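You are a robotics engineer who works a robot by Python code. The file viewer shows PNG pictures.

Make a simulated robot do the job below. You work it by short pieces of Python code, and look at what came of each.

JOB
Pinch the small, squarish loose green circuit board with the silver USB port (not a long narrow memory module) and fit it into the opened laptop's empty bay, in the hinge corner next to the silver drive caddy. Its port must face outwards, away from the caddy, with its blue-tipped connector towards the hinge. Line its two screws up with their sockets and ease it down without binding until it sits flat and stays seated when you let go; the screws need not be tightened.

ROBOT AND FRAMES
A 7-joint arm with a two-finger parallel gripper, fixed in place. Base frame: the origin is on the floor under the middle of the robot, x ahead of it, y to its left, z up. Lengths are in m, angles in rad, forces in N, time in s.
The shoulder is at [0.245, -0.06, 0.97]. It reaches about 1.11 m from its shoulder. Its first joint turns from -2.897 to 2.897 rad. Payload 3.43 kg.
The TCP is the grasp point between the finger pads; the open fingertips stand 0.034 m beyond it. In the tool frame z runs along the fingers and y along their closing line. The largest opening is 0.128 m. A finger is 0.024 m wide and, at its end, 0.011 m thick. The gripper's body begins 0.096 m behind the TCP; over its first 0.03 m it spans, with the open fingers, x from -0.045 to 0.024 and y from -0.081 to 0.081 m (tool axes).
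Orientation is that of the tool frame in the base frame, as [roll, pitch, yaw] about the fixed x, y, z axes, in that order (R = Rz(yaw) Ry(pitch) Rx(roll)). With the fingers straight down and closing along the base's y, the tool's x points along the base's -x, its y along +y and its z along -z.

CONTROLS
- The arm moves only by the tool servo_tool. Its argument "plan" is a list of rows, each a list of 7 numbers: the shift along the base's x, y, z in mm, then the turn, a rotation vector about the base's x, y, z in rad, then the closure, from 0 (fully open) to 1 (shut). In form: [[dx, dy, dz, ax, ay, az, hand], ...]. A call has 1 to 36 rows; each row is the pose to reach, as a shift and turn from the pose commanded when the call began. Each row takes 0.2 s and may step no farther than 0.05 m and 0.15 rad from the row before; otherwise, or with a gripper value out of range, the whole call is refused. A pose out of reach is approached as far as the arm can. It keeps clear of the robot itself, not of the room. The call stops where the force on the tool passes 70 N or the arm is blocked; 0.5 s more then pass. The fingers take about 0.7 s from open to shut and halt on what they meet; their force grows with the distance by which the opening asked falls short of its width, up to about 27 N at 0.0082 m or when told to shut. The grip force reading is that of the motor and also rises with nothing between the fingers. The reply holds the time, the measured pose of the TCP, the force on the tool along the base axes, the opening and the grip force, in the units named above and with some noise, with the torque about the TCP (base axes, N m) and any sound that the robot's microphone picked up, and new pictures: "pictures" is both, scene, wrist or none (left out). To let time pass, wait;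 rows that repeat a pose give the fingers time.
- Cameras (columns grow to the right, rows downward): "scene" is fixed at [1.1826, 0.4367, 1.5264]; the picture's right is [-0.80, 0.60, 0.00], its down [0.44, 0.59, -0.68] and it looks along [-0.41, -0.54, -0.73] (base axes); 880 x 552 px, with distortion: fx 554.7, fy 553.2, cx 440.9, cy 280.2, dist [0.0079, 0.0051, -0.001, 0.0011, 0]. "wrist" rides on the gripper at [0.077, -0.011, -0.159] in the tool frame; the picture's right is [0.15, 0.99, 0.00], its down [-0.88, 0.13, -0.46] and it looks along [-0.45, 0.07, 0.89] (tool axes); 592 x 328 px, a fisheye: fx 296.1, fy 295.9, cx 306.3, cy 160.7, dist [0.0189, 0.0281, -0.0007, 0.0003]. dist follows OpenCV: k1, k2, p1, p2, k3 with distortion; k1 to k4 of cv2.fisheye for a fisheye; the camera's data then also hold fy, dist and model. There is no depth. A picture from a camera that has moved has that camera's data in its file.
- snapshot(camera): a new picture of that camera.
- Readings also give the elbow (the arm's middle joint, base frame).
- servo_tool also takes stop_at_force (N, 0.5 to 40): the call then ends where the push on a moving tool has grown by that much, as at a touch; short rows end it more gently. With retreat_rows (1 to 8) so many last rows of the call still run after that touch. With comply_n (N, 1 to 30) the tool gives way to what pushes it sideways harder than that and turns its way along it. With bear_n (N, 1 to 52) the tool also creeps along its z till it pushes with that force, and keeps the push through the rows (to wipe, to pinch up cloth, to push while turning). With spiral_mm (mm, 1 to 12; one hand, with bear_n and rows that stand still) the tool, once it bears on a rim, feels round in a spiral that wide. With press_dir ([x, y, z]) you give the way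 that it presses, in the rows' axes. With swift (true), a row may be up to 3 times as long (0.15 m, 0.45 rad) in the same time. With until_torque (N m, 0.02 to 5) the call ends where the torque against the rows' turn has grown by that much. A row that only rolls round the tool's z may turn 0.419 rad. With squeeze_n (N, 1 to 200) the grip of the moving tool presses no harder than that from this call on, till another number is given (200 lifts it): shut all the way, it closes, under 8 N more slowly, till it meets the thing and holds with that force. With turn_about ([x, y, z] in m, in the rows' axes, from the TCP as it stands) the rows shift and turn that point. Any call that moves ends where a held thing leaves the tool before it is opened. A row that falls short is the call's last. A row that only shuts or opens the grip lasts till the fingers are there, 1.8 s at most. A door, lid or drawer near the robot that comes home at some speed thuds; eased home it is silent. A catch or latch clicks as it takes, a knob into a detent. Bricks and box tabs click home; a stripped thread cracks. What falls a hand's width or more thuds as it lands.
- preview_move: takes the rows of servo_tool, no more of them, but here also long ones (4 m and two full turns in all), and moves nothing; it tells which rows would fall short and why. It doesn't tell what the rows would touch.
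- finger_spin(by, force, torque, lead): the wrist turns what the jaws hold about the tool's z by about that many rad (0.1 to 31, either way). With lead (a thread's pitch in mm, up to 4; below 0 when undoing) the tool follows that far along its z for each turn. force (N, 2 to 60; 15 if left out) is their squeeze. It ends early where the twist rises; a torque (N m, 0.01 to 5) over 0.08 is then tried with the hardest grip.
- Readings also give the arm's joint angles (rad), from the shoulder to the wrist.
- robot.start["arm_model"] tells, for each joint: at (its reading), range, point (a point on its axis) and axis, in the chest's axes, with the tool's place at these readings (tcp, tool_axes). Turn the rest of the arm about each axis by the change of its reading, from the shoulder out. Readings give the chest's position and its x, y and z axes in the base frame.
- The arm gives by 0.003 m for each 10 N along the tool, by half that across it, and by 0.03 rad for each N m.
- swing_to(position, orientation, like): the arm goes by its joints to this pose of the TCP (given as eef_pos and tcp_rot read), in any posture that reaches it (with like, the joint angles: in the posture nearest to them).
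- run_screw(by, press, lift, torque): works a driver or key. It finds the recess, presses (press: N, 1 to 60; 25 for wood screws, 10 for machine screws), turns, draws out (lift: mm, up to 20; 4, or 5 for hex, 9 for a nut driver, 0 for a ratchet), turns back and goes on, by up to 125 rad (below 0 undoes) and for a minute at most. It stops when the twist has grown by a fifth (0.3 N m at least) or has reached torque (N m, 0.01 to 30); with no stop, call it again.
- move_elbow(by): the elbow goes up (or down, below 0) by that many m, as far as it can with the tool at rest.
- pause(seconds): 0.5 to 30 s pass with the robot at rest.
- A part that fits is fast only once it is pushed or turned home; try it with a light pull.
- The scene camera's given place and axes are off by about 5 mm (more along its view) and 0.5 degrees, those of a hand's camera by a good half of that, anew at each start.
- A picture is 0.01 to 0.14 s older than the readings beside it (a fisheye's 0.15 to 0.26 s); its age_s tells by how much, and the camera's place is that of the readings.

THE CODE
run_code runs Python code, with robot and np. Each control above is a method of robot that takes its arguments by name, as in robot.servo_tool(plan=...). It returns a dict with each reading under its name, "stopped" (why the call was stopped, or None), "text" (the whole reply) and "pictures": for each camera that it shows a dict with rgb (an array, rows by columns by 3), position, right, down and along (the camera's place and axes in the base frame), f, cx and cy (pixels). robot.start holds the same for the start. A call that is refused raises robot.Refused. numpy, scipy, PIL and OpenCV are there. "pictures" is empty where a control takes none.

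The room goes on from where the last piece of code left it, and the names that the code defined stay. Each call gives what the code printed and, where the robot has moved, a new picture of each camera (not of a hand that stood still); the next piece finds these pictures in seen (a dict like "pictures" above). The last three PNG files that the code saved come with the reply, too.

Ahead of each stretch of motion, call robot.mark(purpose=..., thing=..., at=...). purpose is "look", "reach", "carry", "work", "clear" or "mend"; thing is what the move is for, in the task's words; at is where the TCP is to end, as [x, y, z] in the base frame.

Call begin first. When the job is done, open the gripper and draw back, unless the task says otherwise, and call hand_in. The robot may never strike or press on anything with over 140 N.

Request:
begin()

```text
The code runs in /workdir/runs/start0.
time: 0.0
eef_pos: [0.5048, -0.357, 1.0213]
tcp_rot: [-3.14, 0.0, -3.142]
force: [-0.2, 0.2, 0.9]
torque: [-0.01, 0.01, 0.0]
opening: 0.1278
grasp_force: 0.0
joint angles: [0.637, -0.082, -0.23, 2.126, 0.019, 1.087, -0.883]
elbow: [0.2403, -0.0701, 1.4273]
chest position: [0.2582, -0.0, 0.9658]
chest axes: [[0.9999, -0.0003, -0.0137], [0.0003, 1.0, 0.0], [0.0137, 0.0, 0.9999]]
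at 0 s; pictures: scene, wrist
```

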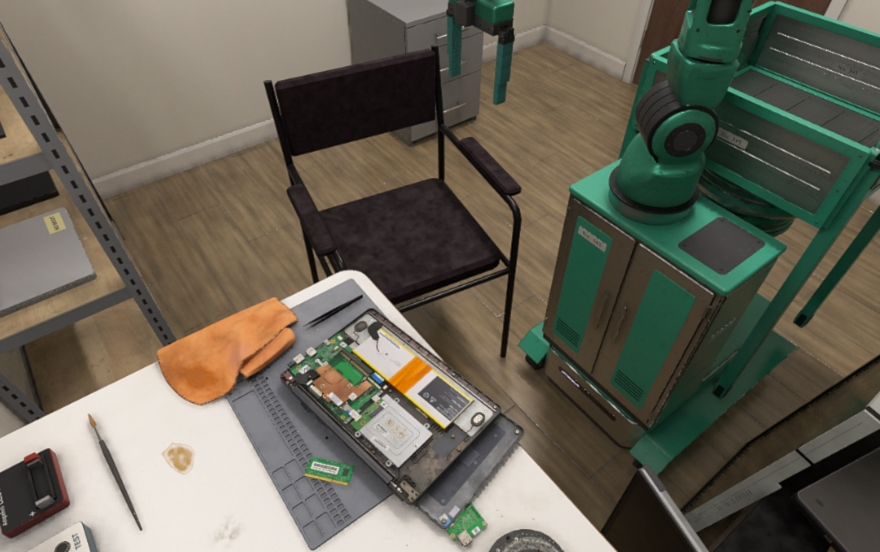

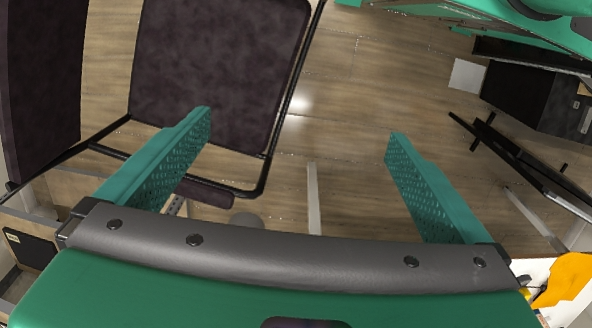

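```python
from PIL import Image
import cv2
s=robot.start
print(s.keys()); print(s['text']); print(s['arm_model'])
p=s['pictures']['scene']
print({k:v for k,v in p.items() if k!='rgb'})
print({k:v for k,v in s['pictures']['wrist'].items() if k!='rgb'})
def crop(img,x0,y0,x1,y1,sc,name):
    im=Image.fromarray(np.asarray(img).astype(np.uint8)).crop((x0,y0,x1,y1)).resize((int((x1-x0)*sc),int((y1-y0)*sc)),Image.BICUBIC); im.save(name)
ims=[robot.snapshot(camera='scene')['pictures']['scene']['rgb'].astype(float) for i in range(8)]
sc0=np.mean(ims,0)
crop(sc0,260,290,560,552,4,'a.png')
crop(sc0,370,430,520,552,8,'b.png')
```

```text
dict_keys(['stopped', 'text', 'time', 'eef_pos', 'tcp_rot', 'force', 'torque', 'opening', 'grasp_force', 'joint angles', 'elbow', 'chest position', 'chest axes', 'pictures', 'arm_model'])
time: 0.0
eef_pos: [0.5048, -0.357, 1.0213]
tcp_rot: [-3.14, 0.0, -3.142]
force: [-0.2, 0.2, 0.9]
torque: [-0.01, 0.01, 0.0]
opening: 0.1278
grasp_force: 0.0
joint angles: [0.637, -0.082, -0.23, 2.126, 0.019, 1.087, -0.883]
elbow: [0.2403, -0.0701, 1.4273]
chest position: [0.2582, -0.0, 0.9658]
chest axes: [[0.9999, -0.0003, -0.0137], [0.0003, 1.0, 0.0], [0.0137, 0.0, 0.9999]]
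{'at': [0.63739, -0.08238, -0.23003, 2.12651, 0.01885, 1.08664, -0.88349], 'range': [[-2.86234, 2.86234], [-1.46608, 2.05949], [-2.56563, 2.56563], [0.03491, 2.56563], [-1.46608, 1.46608], [-2.00713, 2.00713], [-3.00197, 3.00197]], 'point': [[-0.0112, -0.06, -0.1465], [-0.0133, -0.06, 0.0035], [-0.0242, -0.0533, 0.1396], [-0.023, -0.0691, 0.4609], [0.1752, -0.2977, 0.3549], [0.2247, -0.3567, 0.3161], [0.2266, -0.3567, 0.2461]], 'axis': [[0.0137, 0.0, -0.9999], [0.5951, 0.8036, 0.0081], [-0.0797, 0.049, 0.9956], [0.7618, 0.6472, 0.0292], [-0.2714, 0.3597, -0.8927], [0.7727, 0.6344, 0.0207], [0.0269, -0.0001, -0.9996]], 'slides': [False, False, False, False, False, False, False], 'tcp': [0.2315, -0.3568, 0.0652], 'tool_axes': [[-0.9996, 0.0, -0.0269], [0.0, 1.0, -0.0001], [0.0269, -0.0001, -0.9996]]}
{'position': array([1.1826, 0.4367, 1.5264]), 'right': array([-0.7986,  0.6019,  0.    ]), 'down': array([ 0.4412,  0.5854, -0.6802]), 'along': array([-0.4094, -0.5432, -0.733 ]), 'f': 554.7, 'cx': 440.9, 'cy': 280.2, 'fy': 553.2, 'dist': array([ 0.0079,  0.0051, -0.001 ,  0.0011,  0.    ]), 'model': 'radial', 'age_s': 0.019}
{'position': array([ 0.427 , -0.3669,  1.1795]), 'right': array([-1.467e-01,  9.892e-01, -1.000e-04]), 'down': array([0.8805, 0.1307, 0.4556]), 'along': array([ 0.4507,  0.0668, -0.8901]), 'f': 296.1, 'cx': 306.3, 'cy': 160.7, 'fy': 295.9, 'dist': array([ 0.0189,  0.0281, -0.0007,  0.0003]), 'model': 'fisheye', 'age_s': 0.182}
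at 0 s; pictures: a.png, b.png
```

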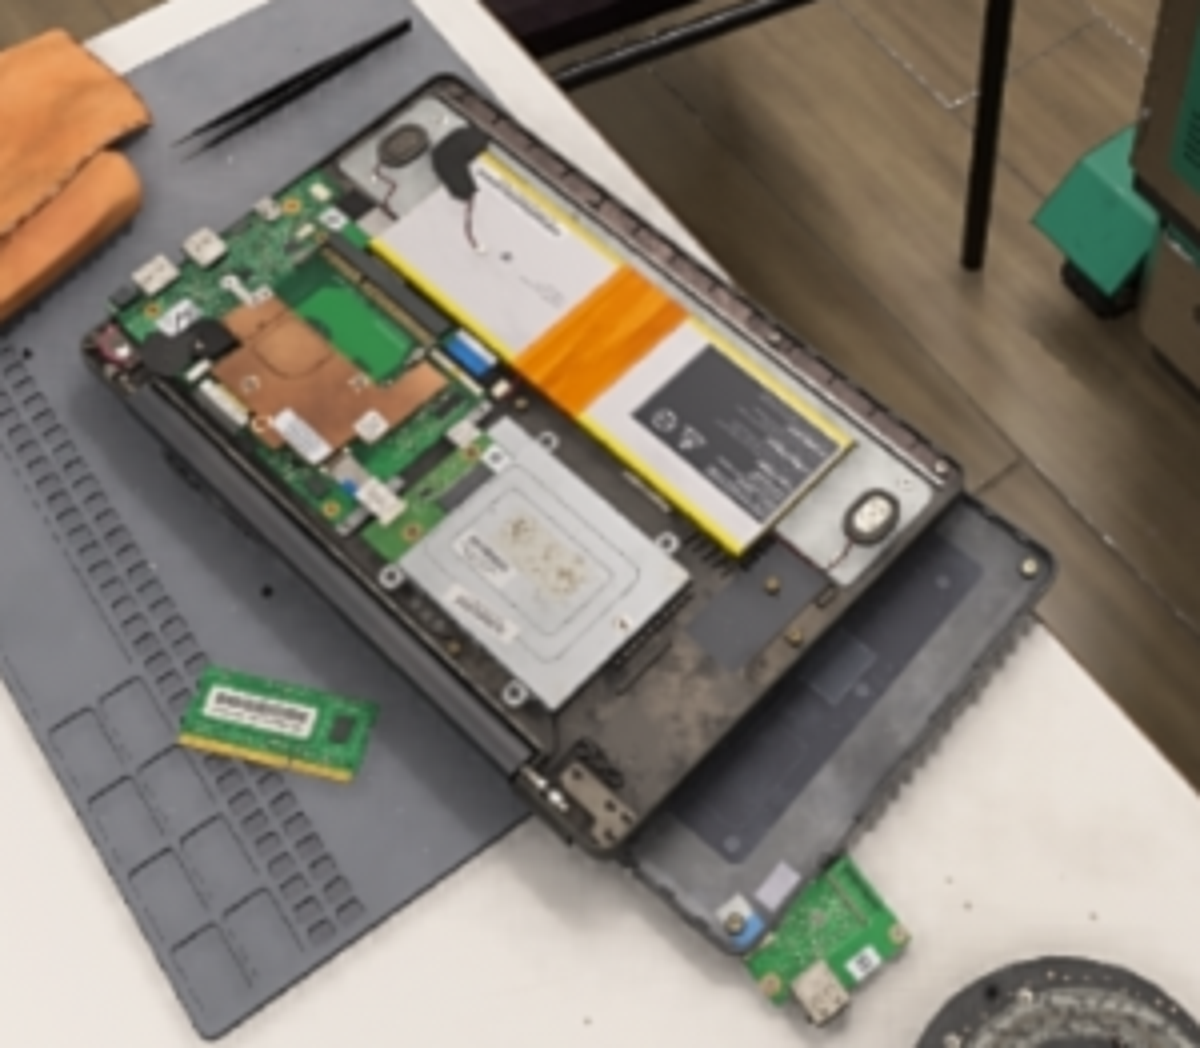

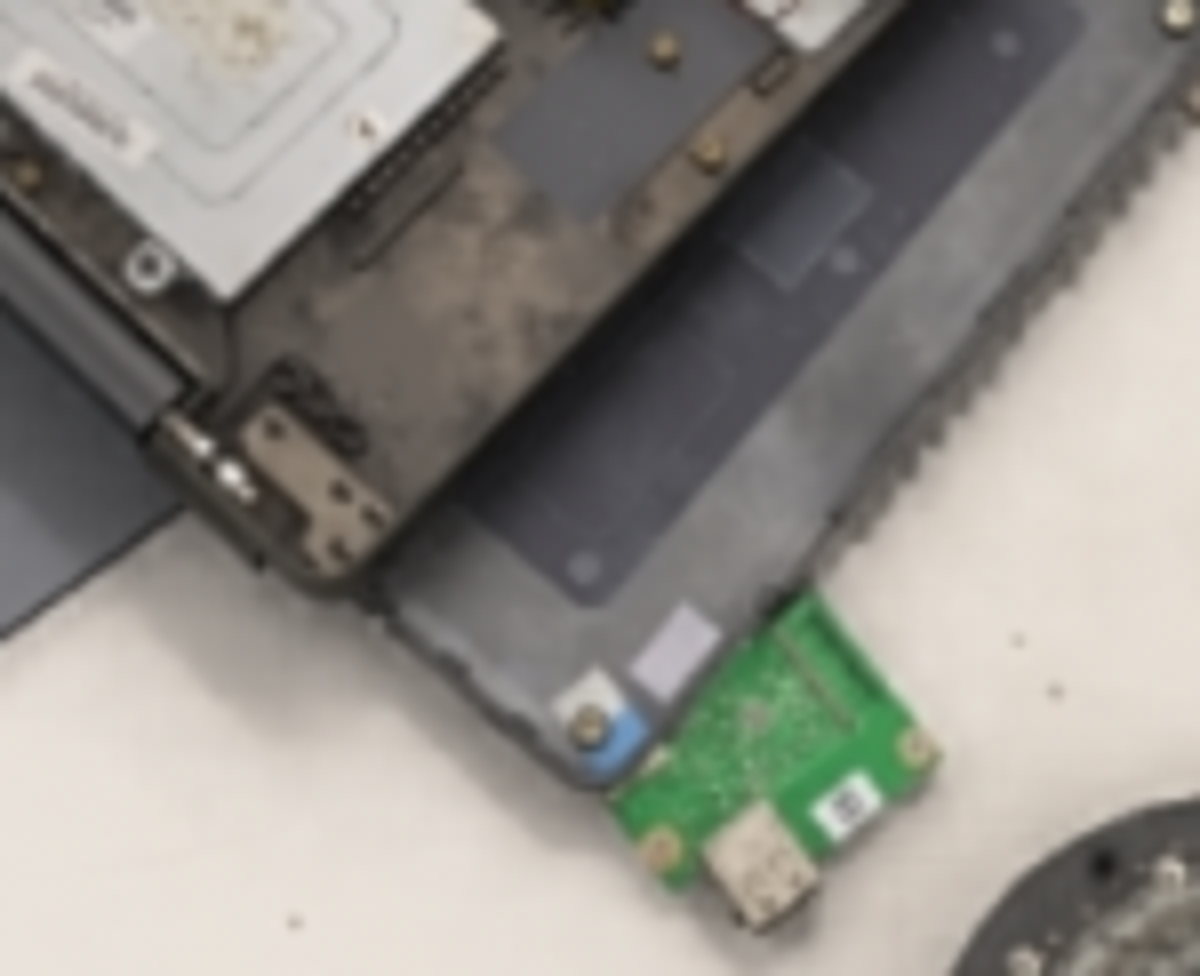

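```python
from scipy.spatial.transform import Rotation as Rot
def Kof(p): return np.array([[p['f'],0,p['cx']],[0,p['fy'],p['cy']],[0,0,1.]])
def Rof(p):
    R=np.array([p['right'],p['down'],p['along']],float)
    u,_,vt=np.linalg.svd(R); return u@vt
def ray(p,uv):
    uv=np.array(uv,float).reshape(-1,1,2)
    if p['model']=='fisheye': n=cv2.fisheye.undistortPoints(uv,Kof(p),np.array(p['dist'],float))
    else: n=cv2.undistortPoints(uv,Kof(p),np.array(p['dist'],float))
    n=n.reshape(-1,2); d=np.c_[n,np.ones(len(n))]@Rof(p)
    return d/np.linalg.norm(d,axis=1,keepdims=True)
def proj(p,X):
    X=np.array(X,float).reshape(-1,3); c=(X-p['position'])@Rof(p).T
    if p['model']=='fisheye':
        r=np.hypot(c[:,0],c[:,1])+1e-12; th=np.arctan2(r,c[:,2]); k=p['dist']
        td=th*(1+k[0]*th**2+k[1]*th**4+k[2]*th**6+k[3]*th**8)
        return np.c_[p['cx']+p['f']*td*c[:,0]/r,p['cy']+p['fy']*td*c[:,1]/r]
    x=c[:,0]/c[:,2]; y=c[:,1]/c[:,2]; k1,k2,p1,p2,k3=p['dist']; r2=x*x+y*y; g=1+k1*r2+k2*r2**2+k3*r2**3
    return np.c_[p['cx']+p['f']*(x*g+2*p1*x*y+p2*(r2+2*x*x)),p['cy']+p['fy']*(y*g+p1*(r2+2*y*y)+2*p2*x*y)]
def onz(p,uv,z):
    d=ray(p,uv); return p['position']+d*((z-p['position'][2])/d[:,2])[:,None]
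def tri(obs):
    A=np.zeros((3,3)); b=np.zeros(3)
    for p,uv in obs:
        d=ray(p,uv)[0]; M=np.eye(3)-np.outer(d,d); A+=M; b+=M@p['position']
    X=np.linalg.solve(A,b)
    return X,[np.round(proj(p,X)[0]-uv,1) for p,uv in obs]
from PIL import ImageDraw
def top(p,img,cx,cy,z,half,n,name,grid=0.02):
    # picture: right = +y, down = +x
    t=(np.arange(n)+.5)/n*2*half-half
    X,Y=np.meshgrid(cx+t,cy+t,indexing='ij')
    uv=proj(p,np.c_[X.ravel(),Y.ravel(),np.full(n*n,z)]).reshape(n,n,2).astype(np.float32)
    o=cv2.remap(np.asarray(img,np.float32),uv[...,0],uv[...,1],cv2.INTER_CUBIC).clip(0,255).astype(np.uint8)
    im=Image.fromarray(o); d=ImageDraw.Draw(im)
    if grid:
        for g in np.arange(np.ceil((cx-half)/grid)*grid,cx+half,grid):
            r=(g-cx+half)/(2*half)*n; d.line([0,r,12,r],fill=(255,0,0)); d.text((14,r-5),'%.3f'%g,fill=(255,0,0))
            for h in np.arange(np.ceil((cy-half)/grid)*grid,cy+half,grid):
                c=(h-cy+half)/(2*half)*n; d.ellipse([c-1,r-1,c+1,r+1],fill=(255,0,0))
        for h in np.arange(np.ceil((cy-half)/grid)*grid,cy+half,grid):
            c=(h-cy+half)/(2*half)*n; d.line([c,0,c,12],fill=(255,0,0)); d.text((c-12,14),'%.3f'%h,fill=(255,0,0))
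    if name: im.save(name)
    return o
S0=dict(s['pictures']['scene']); S0['rgb']=sc0
W0=s['pictures']['wrist']
top(S0,sc0,0.92,0.12,0.75,0.22,1100,'a.png',0.04)
crop(W0['rgb'],470,230,592,328,8,'b.png')
crop(sc0,140,250,400,420,4,'c.png')
```

```text
at 0 s; pictures: a.png, b.png, c.png
```

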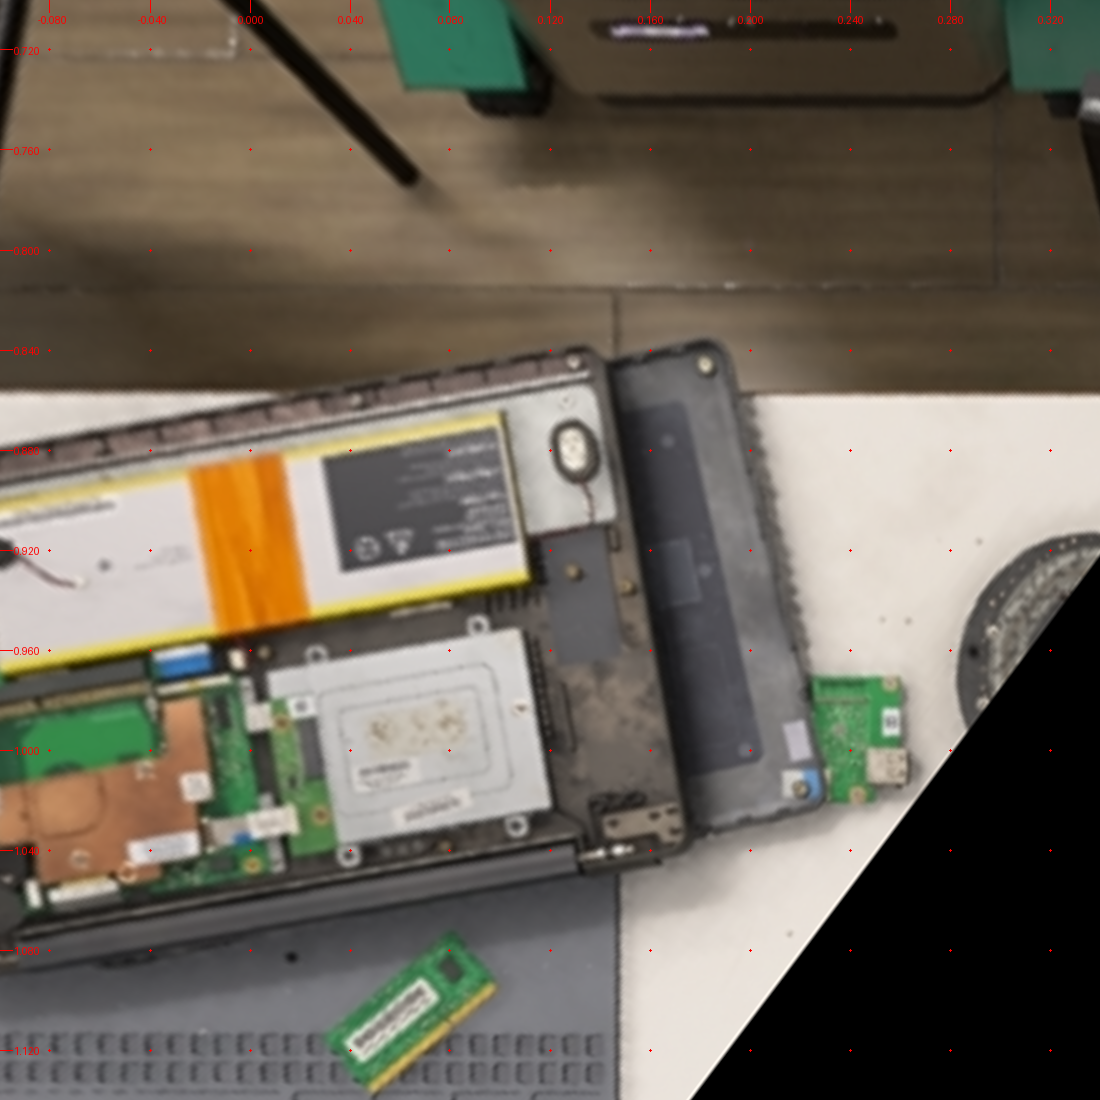

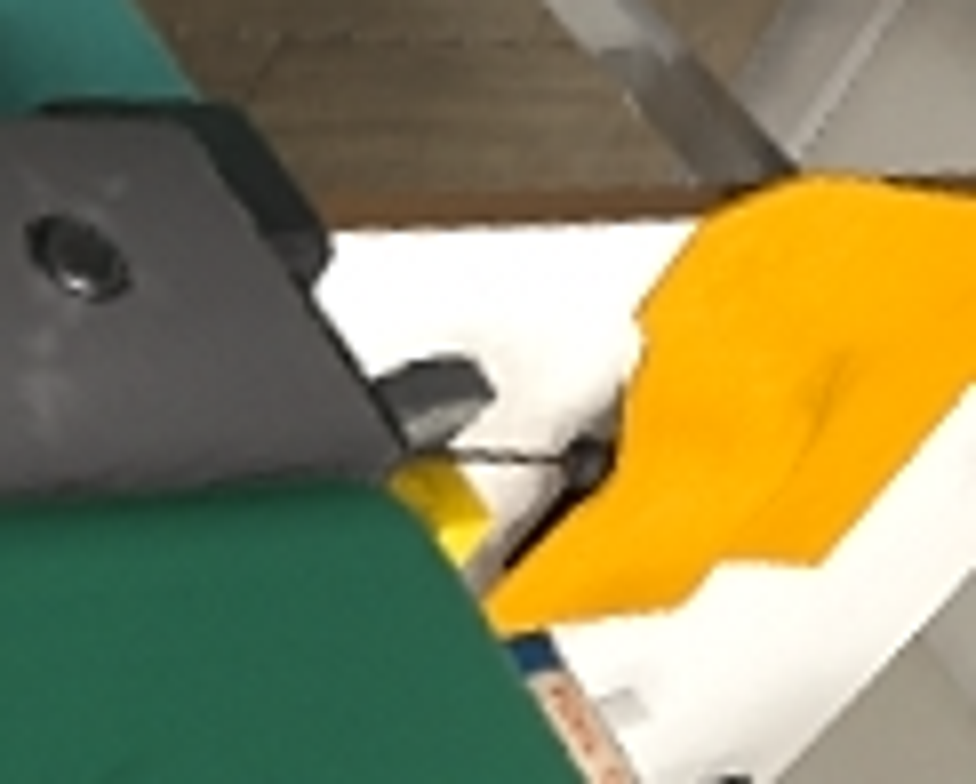

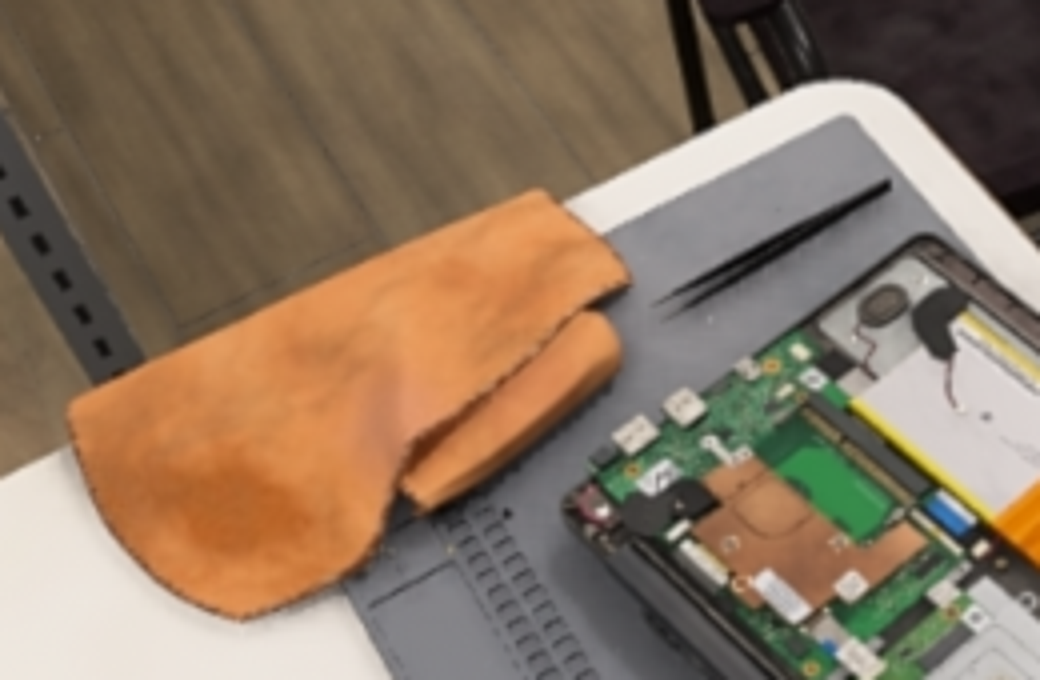

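```python
cmdP=np.array(s['eef_pos'],float); cmdR=Rot.from_euler('xyz',s['tcp_rot'])
R0=Rot.from_matrix(np.diag([-1.,1,-1]))
def ori(yawdeg): return Rot.from_euler('z',yawdeg,degrees=True)*R0
hand=0.0
def rows_to(P,R,h=None,n=None,vmax=0.04,wmax=0.12):
    h=hand if h is None else h
    d=np.array(P)-cmdP; rv=(R*cmdR.inv()).as_rotvec()
    if n is None: n=int(max(3,np.ceil(1.5*np.linalg.norm(d)/vmax),np.ceil(1.5*np.linalg.norm(rv)/wmax)))
    out=[]
    for i in range(1,n+1):
        t=i/n; a=3*t*t-2*t**3
        out.append([*(d*a*1000),*(rv*a),hand+(h-hand)*a])
    return [[float(v) for v in r] for r in out]
def go(P,R=None,h=None,n=None,vmax=0.04,**kw):
    global cmdP,cmdR,hand
    R=cmdR if R is None else R
    r=robot.servo_tool(plan=rows_to(P,R,h,n,vmax),**kw)
    cmdP=np.array(P,float); cmdR=R
    if h is not None: hand=h
    print(r['text']); return r
def snap(cam='wrist',n=8):
    ps=[robot.snapshot(camera=cam)['pictures'][cam] for i in range(n)]
    p=dict(ps[-1]); p['rgb']=np.mean([q['rgb'].astype(float) for q in ps],0)
    for k in ('position','right','down','along'): p[k]=np.mean([q[k] for q in ps],0)
    return p
P1=[0.93,0.14,0.88]
rv=(ori(-90)*cmdR.inv()).as_rotvec()
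print(robot.preview_move(plan=[[*((np.array(P1)-cmdP)*1000),*rv,0.3],[*((np.array([0.99,0.235,0.74])-cmdP)*1000),*rv,0.3]])['text'])
print(len(rows_to(P1,ori(-90),0.3)))
```

```text
every row is in reach
26
at 0 s; pictures: scene, wrist
```

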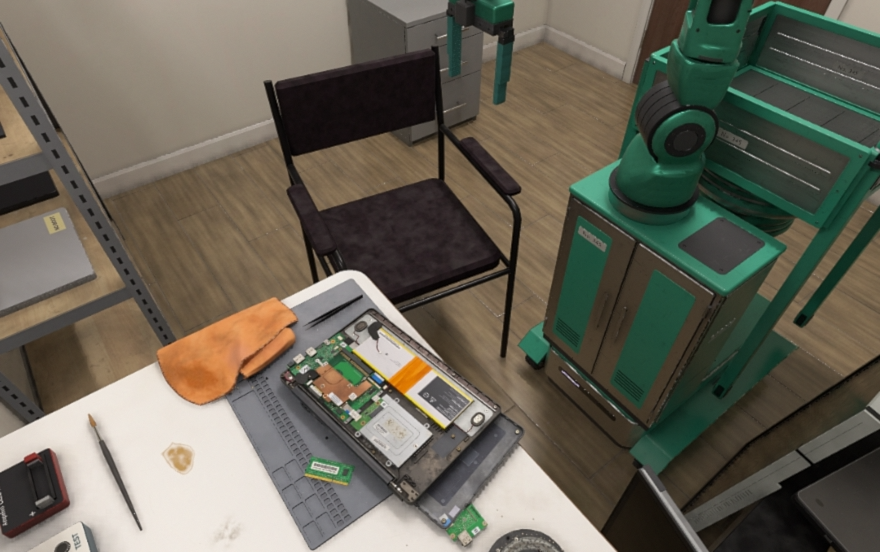

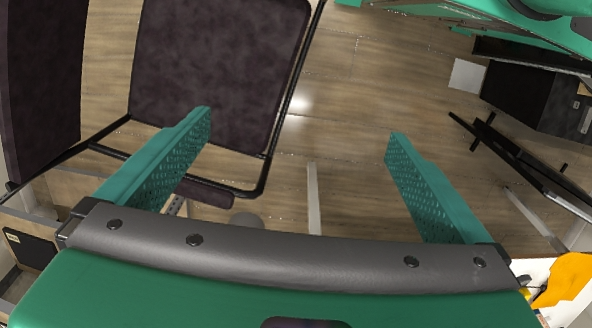

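```python
P1=[0.94,0.16,0.865]
robot.mark(purpose='reach',thing='small green circuit board',at=P1)
r=go(P1,ori(-90),0.25)
W1=snap(); S1=snap('scene')
crop(W1['rgb'],0,0,592,328,2.5,'a.png')
```

```text
time: 6.5
eef_pos: [0.9379, 0.1583, 0.8662]
tcp_rot: [3.14, 0.002, 1.576]
force: [-0.5, -0.2, 0.1]
torque: [0.0, 0.01, -0.01]
opening: 0.097
grasp_force: 0.1
joint angles: [-0.188, 0.757, 0.311, 1.299, 0.456, 1.052, 1.578]
elbow: [0.5772, 0.0154, 1.2755]
joints allow a turn about the tool's z of: [2.094, -5.76]
chest position: [0.258, -0.0, 0.9657]
chest axes: [[0.9999, -0.0002, -0.0138], [0.0002, 1.0, 0.0], [0.0138, 0.0, 0.9999]]
at 6 s; pictures: scene, wrist, a.png
```

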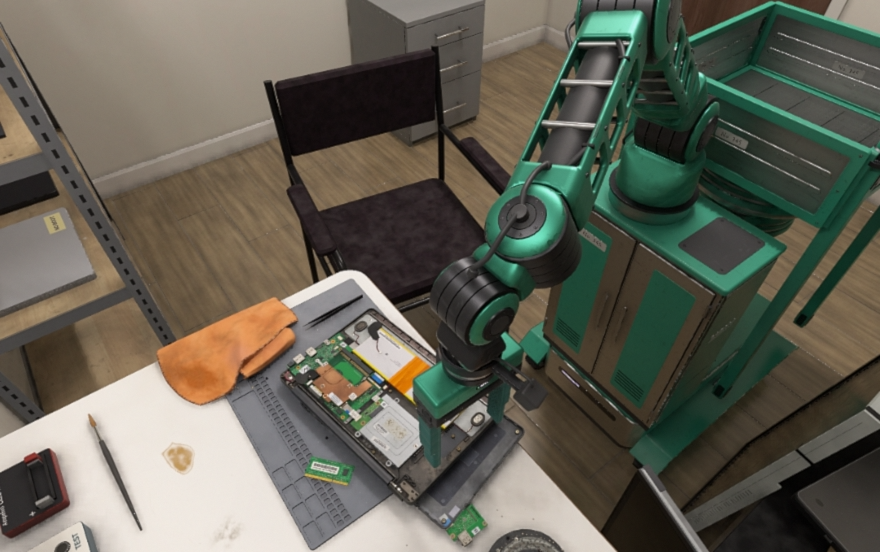

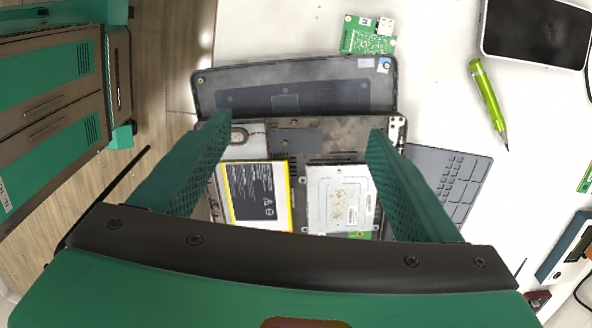

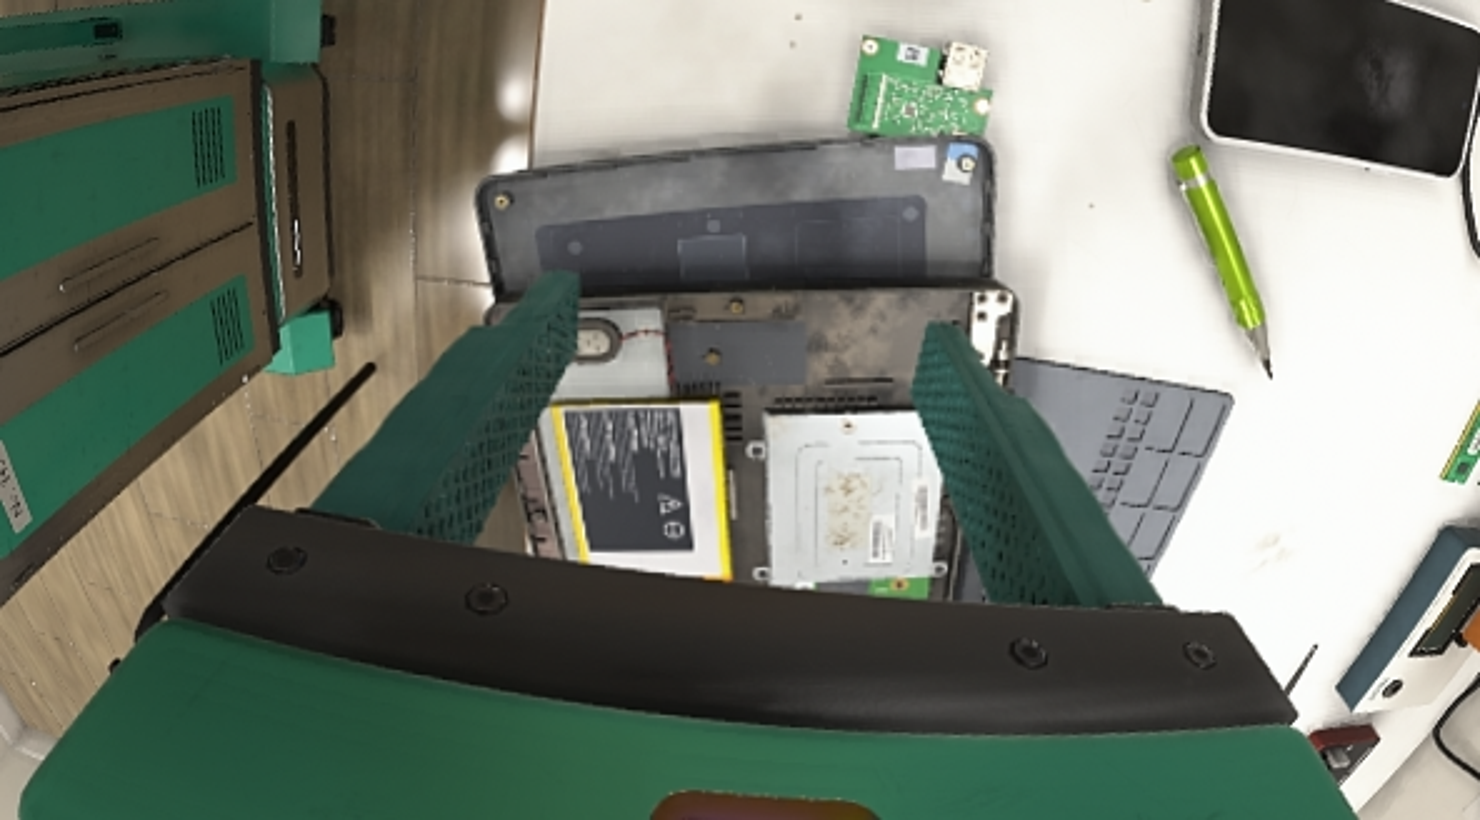

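```python
crop(W1['rgb'],325,0,415,85,12,'a.png')
crop(W1['rgb'],250,100,420,185,8,'b.png')
crop(W1['rgb'],520,130,592,328,5,'c.png')
for nm,a,b in [('sock1',(370+665/8-.5,430+48/8-.5),(712/2.5-.5,357/2.5-.5)),('sock2',(370+708/8-.5,430+153/8-.5),(736/2.5-.5,305/2.5-.5)),
 ('holeA',(370+915/8-.5,430+748/8-.5),(870/2.5-.5,46/2.5-.5)),('holeB',(370+660/8-.5,430+852/8-.5),(983/2.5-.5,105/2.5-.5)),
 ('coverscrew',(370+590/8-.5,430+727/8-.5),(966/2.5-.5,163/2.5-.5)),('coverscrew2',(260+1029/4-.5,290+567/4-.5),(502/2.5-.5,202/2.5-.5)),
 ('spot1',(370+1056/8-.5,430+690/8-.5),(799/2.5-.5,17/2.5-.5)),('spot2',(370+1018/8-.5,430+640/8-.5),(792/2.5-.5,44/2.5-.5)),('spot3',(370+295/8-.5,430+921/8-.5),(1091/2.5-.5,205/2.5-.5)),
 ('caddy',(370+365/8-.5,430+128/8-.5),(849/2.5-.5,427/2.5-.5))]:
    print(nm,*tri([(S0,a),(W1,b)]))
```

```text
sock1 [0.92358373 0.11802939 0.74073519] [array([-1.9, -4.2]), array([ 1.9, -6.4])]
sock2 [0.92930748 0.13832155 0.73319704] [array([-2.2, -3.2]), array([ 0.7, -5.4])]
holeA [0.9657375  0.24692926 0.71707208] [array([-1.2, -0.5]), array([-0.7, -1.6])]
holeB [1.01419428 0.23411517 0.72403288] [array([-1.9, -1.2]), array([-0.7, -2.8])]
coverscrew [1.01164987 0.21010449 0.72678762] [array([-2.1, -1.7]), array([-0.5, -3.6])]
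coverscrew2 [0.77915004 0.12981624 0.59332094] [array([-0.7, -0.2]), array([-0.5, -0.7])]
spot1 [0.9364871  0.25322456 0.70903166] [array([-0.7, -0.2]), array([-0.5, -0.8])]
spot2 [0.93549823 0.24177387 0.70689161] [array([-0.7, -0.2]), array([-0.5, -0.9])]
spot3 [1.07099995 0.20504678 0.72679175] [array([-2.2, -2.1]), array([-0.2, -3.8])]
caddy [0.9832287  0.10406162 0.75878891] [array([-1.7, -4.8]), array([ 2.4, -6.8])]
at 6 s; pictures: a.png, b.png, c.png
```

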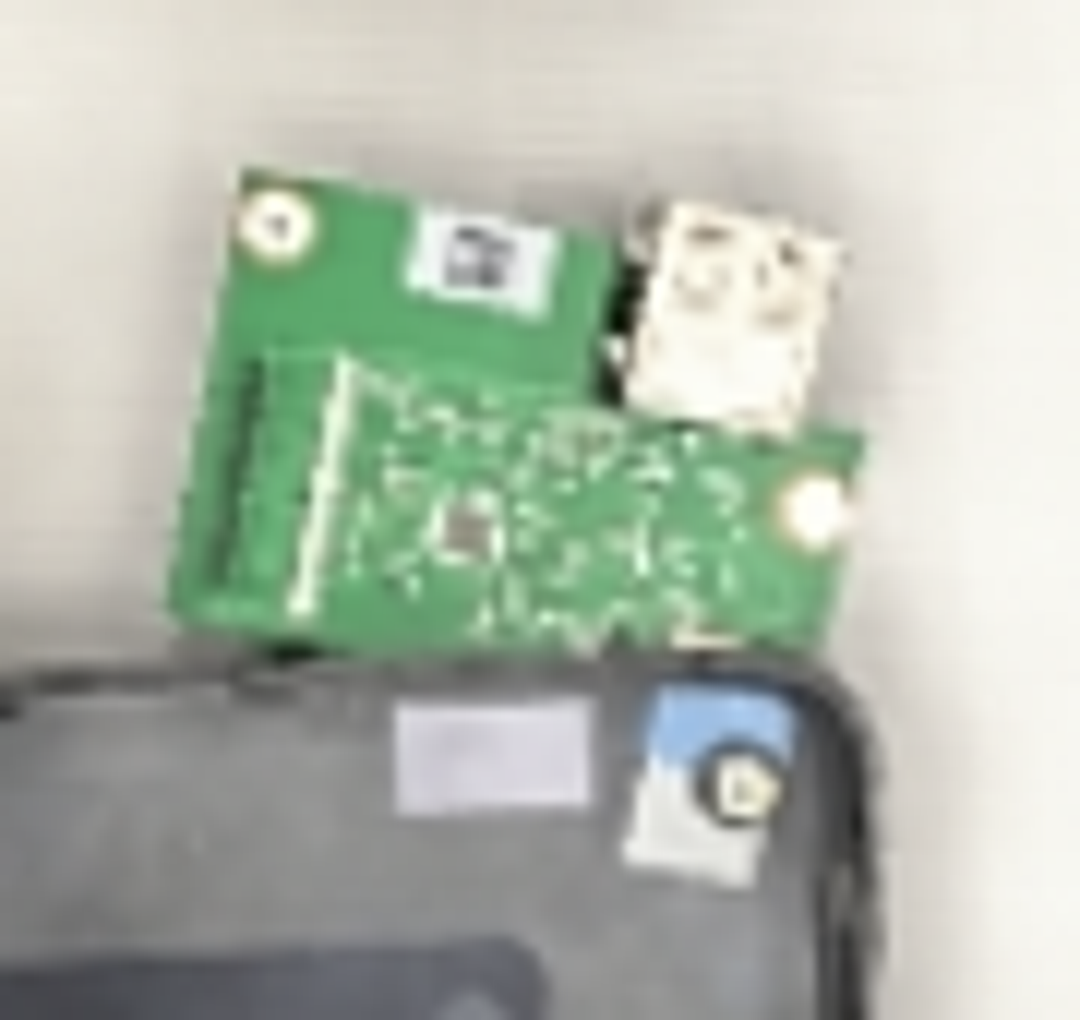

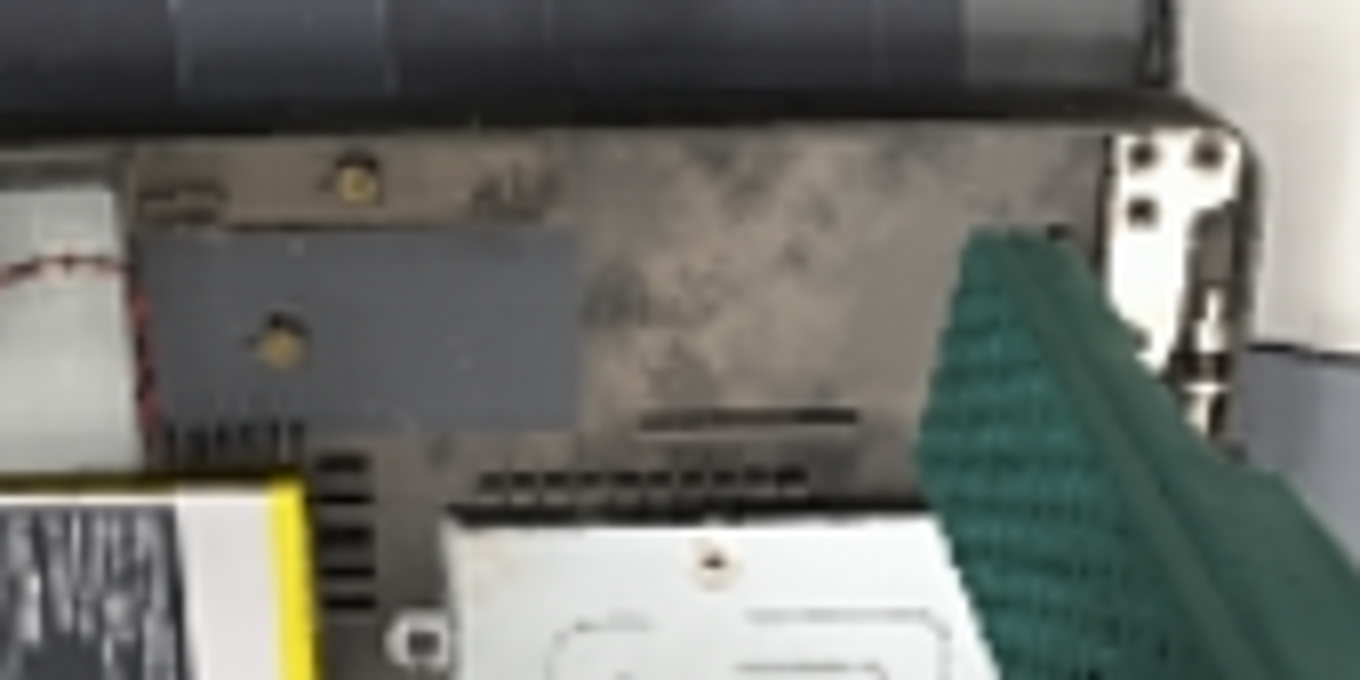

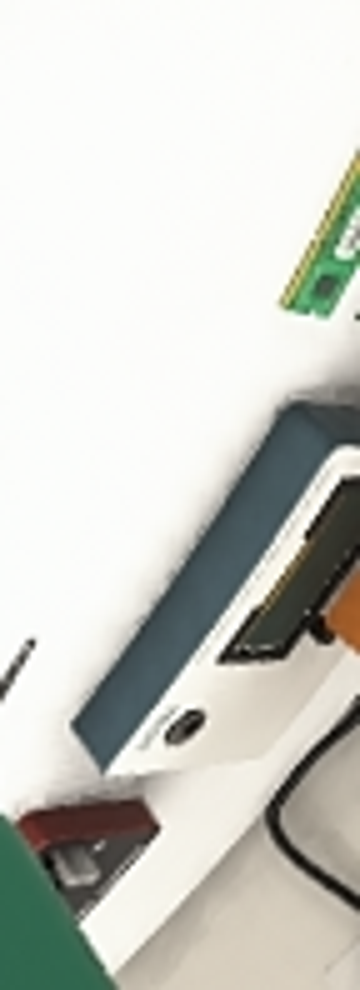

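```python
from scipy.optimize import least_squares
np.set_printoptions(precision=4,suppress=True)
def adj(p,x):
    # x: shift (m) and turn (rad) in the camera's own axes
    q=dict(p); R=Rof(p); q['position']=p['position']+x[:3]@R
    R2=Rot.from_rotvec(x[3:6]).as_matrix().T@R
    q['right'],q['down'],q['along']=R2; return q
def BA(views,obs,sig=0.5,verbose=True,extra=None):
    names=list(obs); X0=[]
    for n in names:
        k=list(obs[n])[-1]; X0.append(onz(views[k],obs[n][k],0.73)[0])
    def f(x):
        V={k:adj(v,x[:6] if k[0]=='S' else x[6:12]) for k,v in views.items()}
        X=x[12:].reshape(-1,3)
        r=[x[:3]/np.array([.005,.005,.008]),x[3:6]/0.008,x[6:9]/0.003,x[9:12]/0.005]
        for k in V:
            idx=[i for i,n in enumerate(names) if k in obs[n]]
            if idx: r.append(((proj(V[k],X[idx])-np.array([obs[names[i]][k] for i in idx]))/sig).ravel())
        if extra: r.append(extra(dict(zip(names,X))))
        return np.concatenate(r)
    o=least_squares(f,np.r_[np.zeros(12),np.ravel(X0)],x_scale=0.001,loss='soft_l1',f_scale=2)
    C=np.linalg.inv(o.jac.T@o.jac); sd=np.sqrt(np.diag(C)); x=o.x; X=x[12:].reshape(-1,3)
    if verbose:
        print('scene',x[:6],sd[:6],'\nwrist',x[6:12],sd[6:12],'cost',o.cost)
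        for i,n in enumerate(names):
            print(n,X[i],sd[12+3*i:15+3*i],{k:np.round(proj(adj(views[k],x[:6] if k[0]=='S' else x[6:12]),X[i])[0]-obs[n][k],1).tolist() for k in obs[n]})
    return x[:6],x[6:12],dict(zip(names,X))
sb=lambda u,v:(370+u/8-.5,430+v/8-.5); sa=lambda u,v:(260+u/4-.5,290+v/4-.5); w25=lambda u,v:(u/2.5-.5,v/2.5-.5)
wb=lambda u,v:(250+u/8-.5,100+v/8-.5); wa=lambda u,v:(325+u/12-.5,v/12-.5)
obs={'sock1':dict(S0=sb(665,48),W1=wb(281,346)),'sock2':dict(S0=sb(708,153),W1=wb(356,183)),
'holeA':dict(S0=sb(915,748),W1=wa(277,223)),'holeB':dict(S0=sb(660,852),W1=wa(816,511)),
'cs1':dict(S0=sb(590,727),W1=wa(745,787)),'cs2':dict(S0=sa(1029,567),W1=w25(502,202)),
'spot1':dict(S0=sb(1056,690),W1=w25(799,17)),'spot2':dict(S0=sb(1018,640),W1=w25(792,44)),'spot3':dict(S0=sb(295,921),W1=w25(1091,205)),
'caddy':dict(S0=sb(365,128),W1=wb(713,563)),'h1':dict(S0=sb(341,491),W1=wb(1141,211)),'h2':dict(S0=sb(373,516),W1=wb(1142,155)),'h3':dict(S0=sb(338,549),W1=wb(1208,155)),
'ear1':dict(S0=sa(666,543),W1=wb(422,643)),'ear2':dict(S0=sa(547,441),W1=w25(762,574)),'ear3':dict(S0=sa(391,576),W1=w25(939,569)),
'mat':dict(S0=sa(207,1038),W1=w25(1233,394))}
views=dict(S0=S0,W1=W1)
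xs,xw,PT=BA(views,obs)
```

```text
scene [-0.0001 -0.0037  0.0018  0.0123 -0.0007 -0.0072] [0.0041 0.0046 0.0079 0.006  0.005  0.0056] 
wrist [ 0.0008 -0.001   0.0002  0.0002  0.0012  0.0027] [0.0029 0.0029 0.003  0.0048 0.0049 0.0046] cost 4.054912433946507
sock1 [0.9242 0.1244 0.7697] [0.0032 0.0039 0.0063] {'S0': [0.0, 0.1], 'W1': [-0.0, 0.1]}
sock2 [0.9303 0.1454 0.7685] [0.0032 0.0037 0.0063] {'S0': [0.1, 0.1], 'W1': [-0.0, 0.1]}
holeA [0.9633 0.2454 0.7522] [0.0032 0.0032 0.006 ] {'S0': [-0.0, -0.0], 'W1': [-0.0, -0.0]}
holeB [1.0084 0.2325 0.7511] [0.0032 0.0032 0.0059] {'S0': [-0.3, -0.1], 'W1': [-0.0, -0.2]}
cs1 [1.0064 0.2104 0.7553] [0.0032 0.0033 0.0059] {'S0': [-0.2, -0.1], 'W1': [-0.0, -0.1]}
cs2 [0.8365 0.1713 0.7557] [0.005  0.0043 0.0111] {'S0': [0.1, 0.0], 'W1': [0.0, 0.1]}
spot1 [0.9369 0.2516 0.7495] [0.0032 0.0032 0.0061] {'S0': [-0.1, -0.0], 'W1': [-0.0, -0.1]}
spot2 [0.9361 0.2414 0.7489] [0.0032 0.0032 0.0062] {'S0': [0.2, 0.0], 'W1': [0.1, 0.1]}
spot3 [1.0631 0.2045 0.7479] [0.0035 0.0033 0.0059] {'S0': [0.0, 0.0], 'W1': [0.0, 0.0]}
caddy [0.9794 0.106  0.7742] [0.0032 0.004  0.0058] {'S0': [-0.1, -0.2], 'W1': [0.0, -0.1]}
h1 [1.0206 0.1579 0.7716] [0.0033 0.0035 0.0057] {'S0': [-0.0, -0.1], 'W1': [0.0, -0.1]}
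h2 [1.0188 0.1648 0.772 ] [0.0033 0.0035 0.0056] {'S0': [-0.1, -0.1], 'W1': [0.0, -0.1]}
h3 [1.0268 0.166  0.7718] [0.0033 0.0034 0.0056] {'S0': [0.0, 0.0], 'W1': [-0.0, 0.0]}
ear1 [0.9464 0.0873 0.7705] [0.0032 0.0042 0.0061] {'S0': [-0.0, -0.1], 'W1': [0.0, -0.0]}
ear2 [0.958  0.0236 0.7702] [0.0033 0.0049 0.006 ] {'S0': [-0.0, -0.1], 'W1': [0.0, -0.0]}
ear3 [1.0367 0.0376 0.7711] [0.0035 0.0046 0.0058] {'S0': [-0.0, -0.1], 'W1': [0.0, -0.1]}
mat [1.1672 0.135  0.7486] [0.0044 0.0038 0.006 ] {'S0': [0.3, 0.5], 'W1': [-0.1, 0.5]}
at 6 s; pictures: none, as the robot has not moved
```

```python
P2=[0.982,0.172,0.823]
robot.mark(purpose='reach',thing='small green circuit board',at=P2)
r=go(P2,ori(-90),0.25)
W2=snap(n=12); S2=snap('scene')
top(adj(W2,xw),W2['rgb'],0.975,0.14,0.767,0.07,1120,'a.png',0.02)
top(adj(W2,xw),W2['rgb'],0.985,0.228,0.752,0.04,960,'b.png',0.01)
```

```text
time: 7.5
eef_pos: [0.981, 0.173, 0.8246]
tcp_rot: [-3.139, 0.005, 1.576]
force: [0.1, -1.3, -0.6]
torque: [0.0, 0.02, 0.02]
opening: 0.097
grasp_force: 0.0
joint angles: [-0.237, 0.899, 0.255, 1.119, 0.456, 1.086, 1.552]
elbow: [0.6142, 0.0384, 1.2208]
joints allow a turn about the tool's z of: [2.269, -5.934]
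chest position: [0.258, 0.0001, 0.9657]
chest axes: [[0.9999, -0.0002, -0.0139], [0.0002, 1.0, 0.0], [0.0139, 0.0, 0.9999]]
at 7 s; pictures: scene, wrist, a.png, b.png
```

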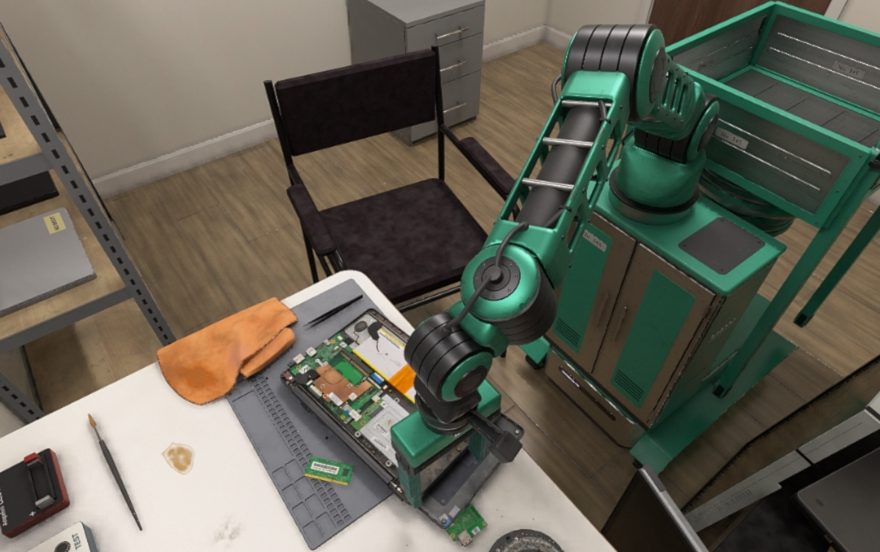

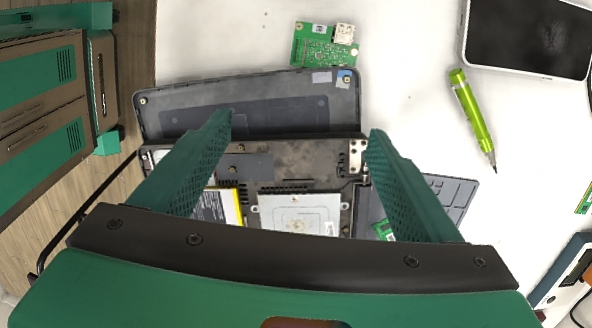

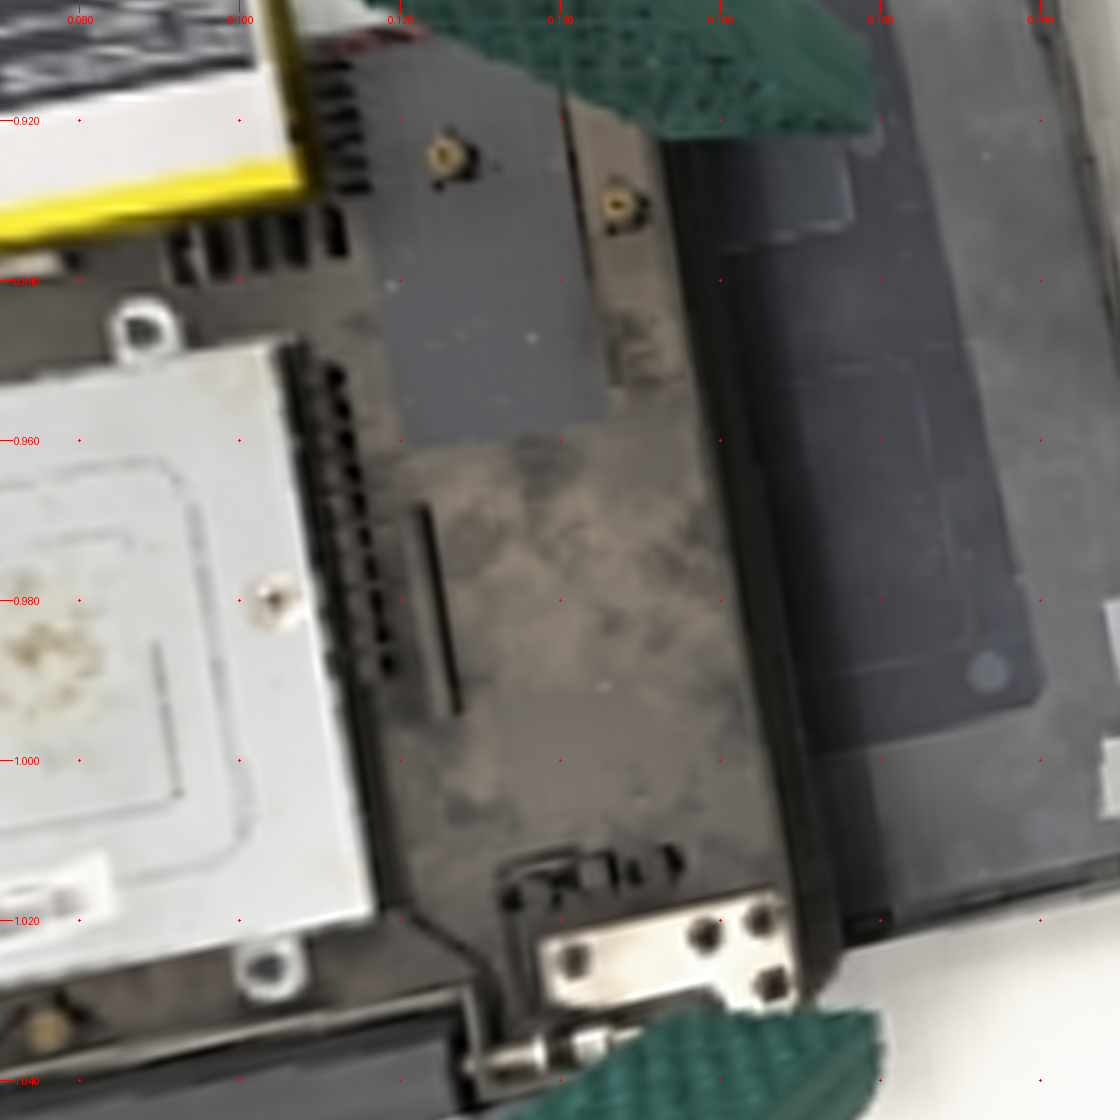

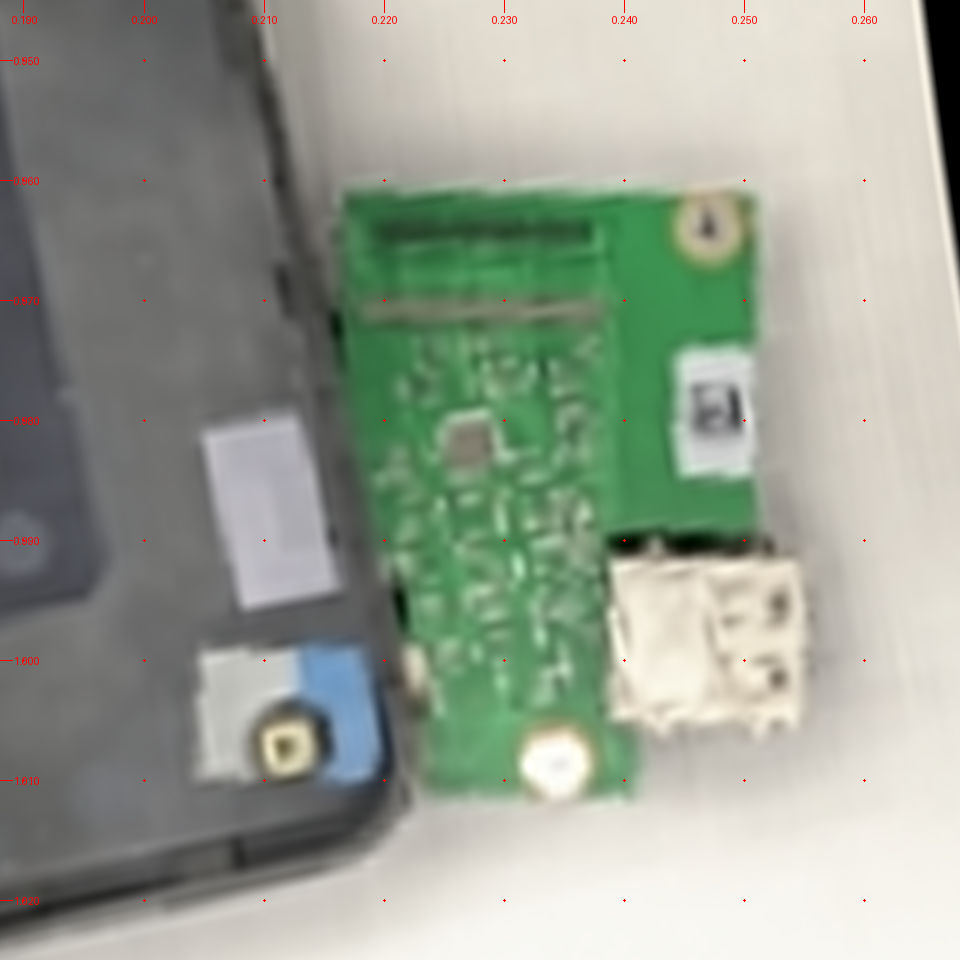

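```python
W2=snap(n=40)
def enh(img,lo,hi): return ((np.asarray(img,float)-lo)/(hi-lo)*255).clip(0,255)
crop(enh(W2['rgb'],10,160),220,125,380,205,9,'a.png')
top(adj(S0,xs),enh(sc0,10,160),0.975,0.14,0.767,0.07,1120,'b.png',0.02)
top(adj(W1,xw),enh(W1['rgb'],10,170),0.975,0.14,0.767,0.07,1120,'c.png',0.02)
```

```text
at 7 s; pictures: a.png, b.png, c.png
```

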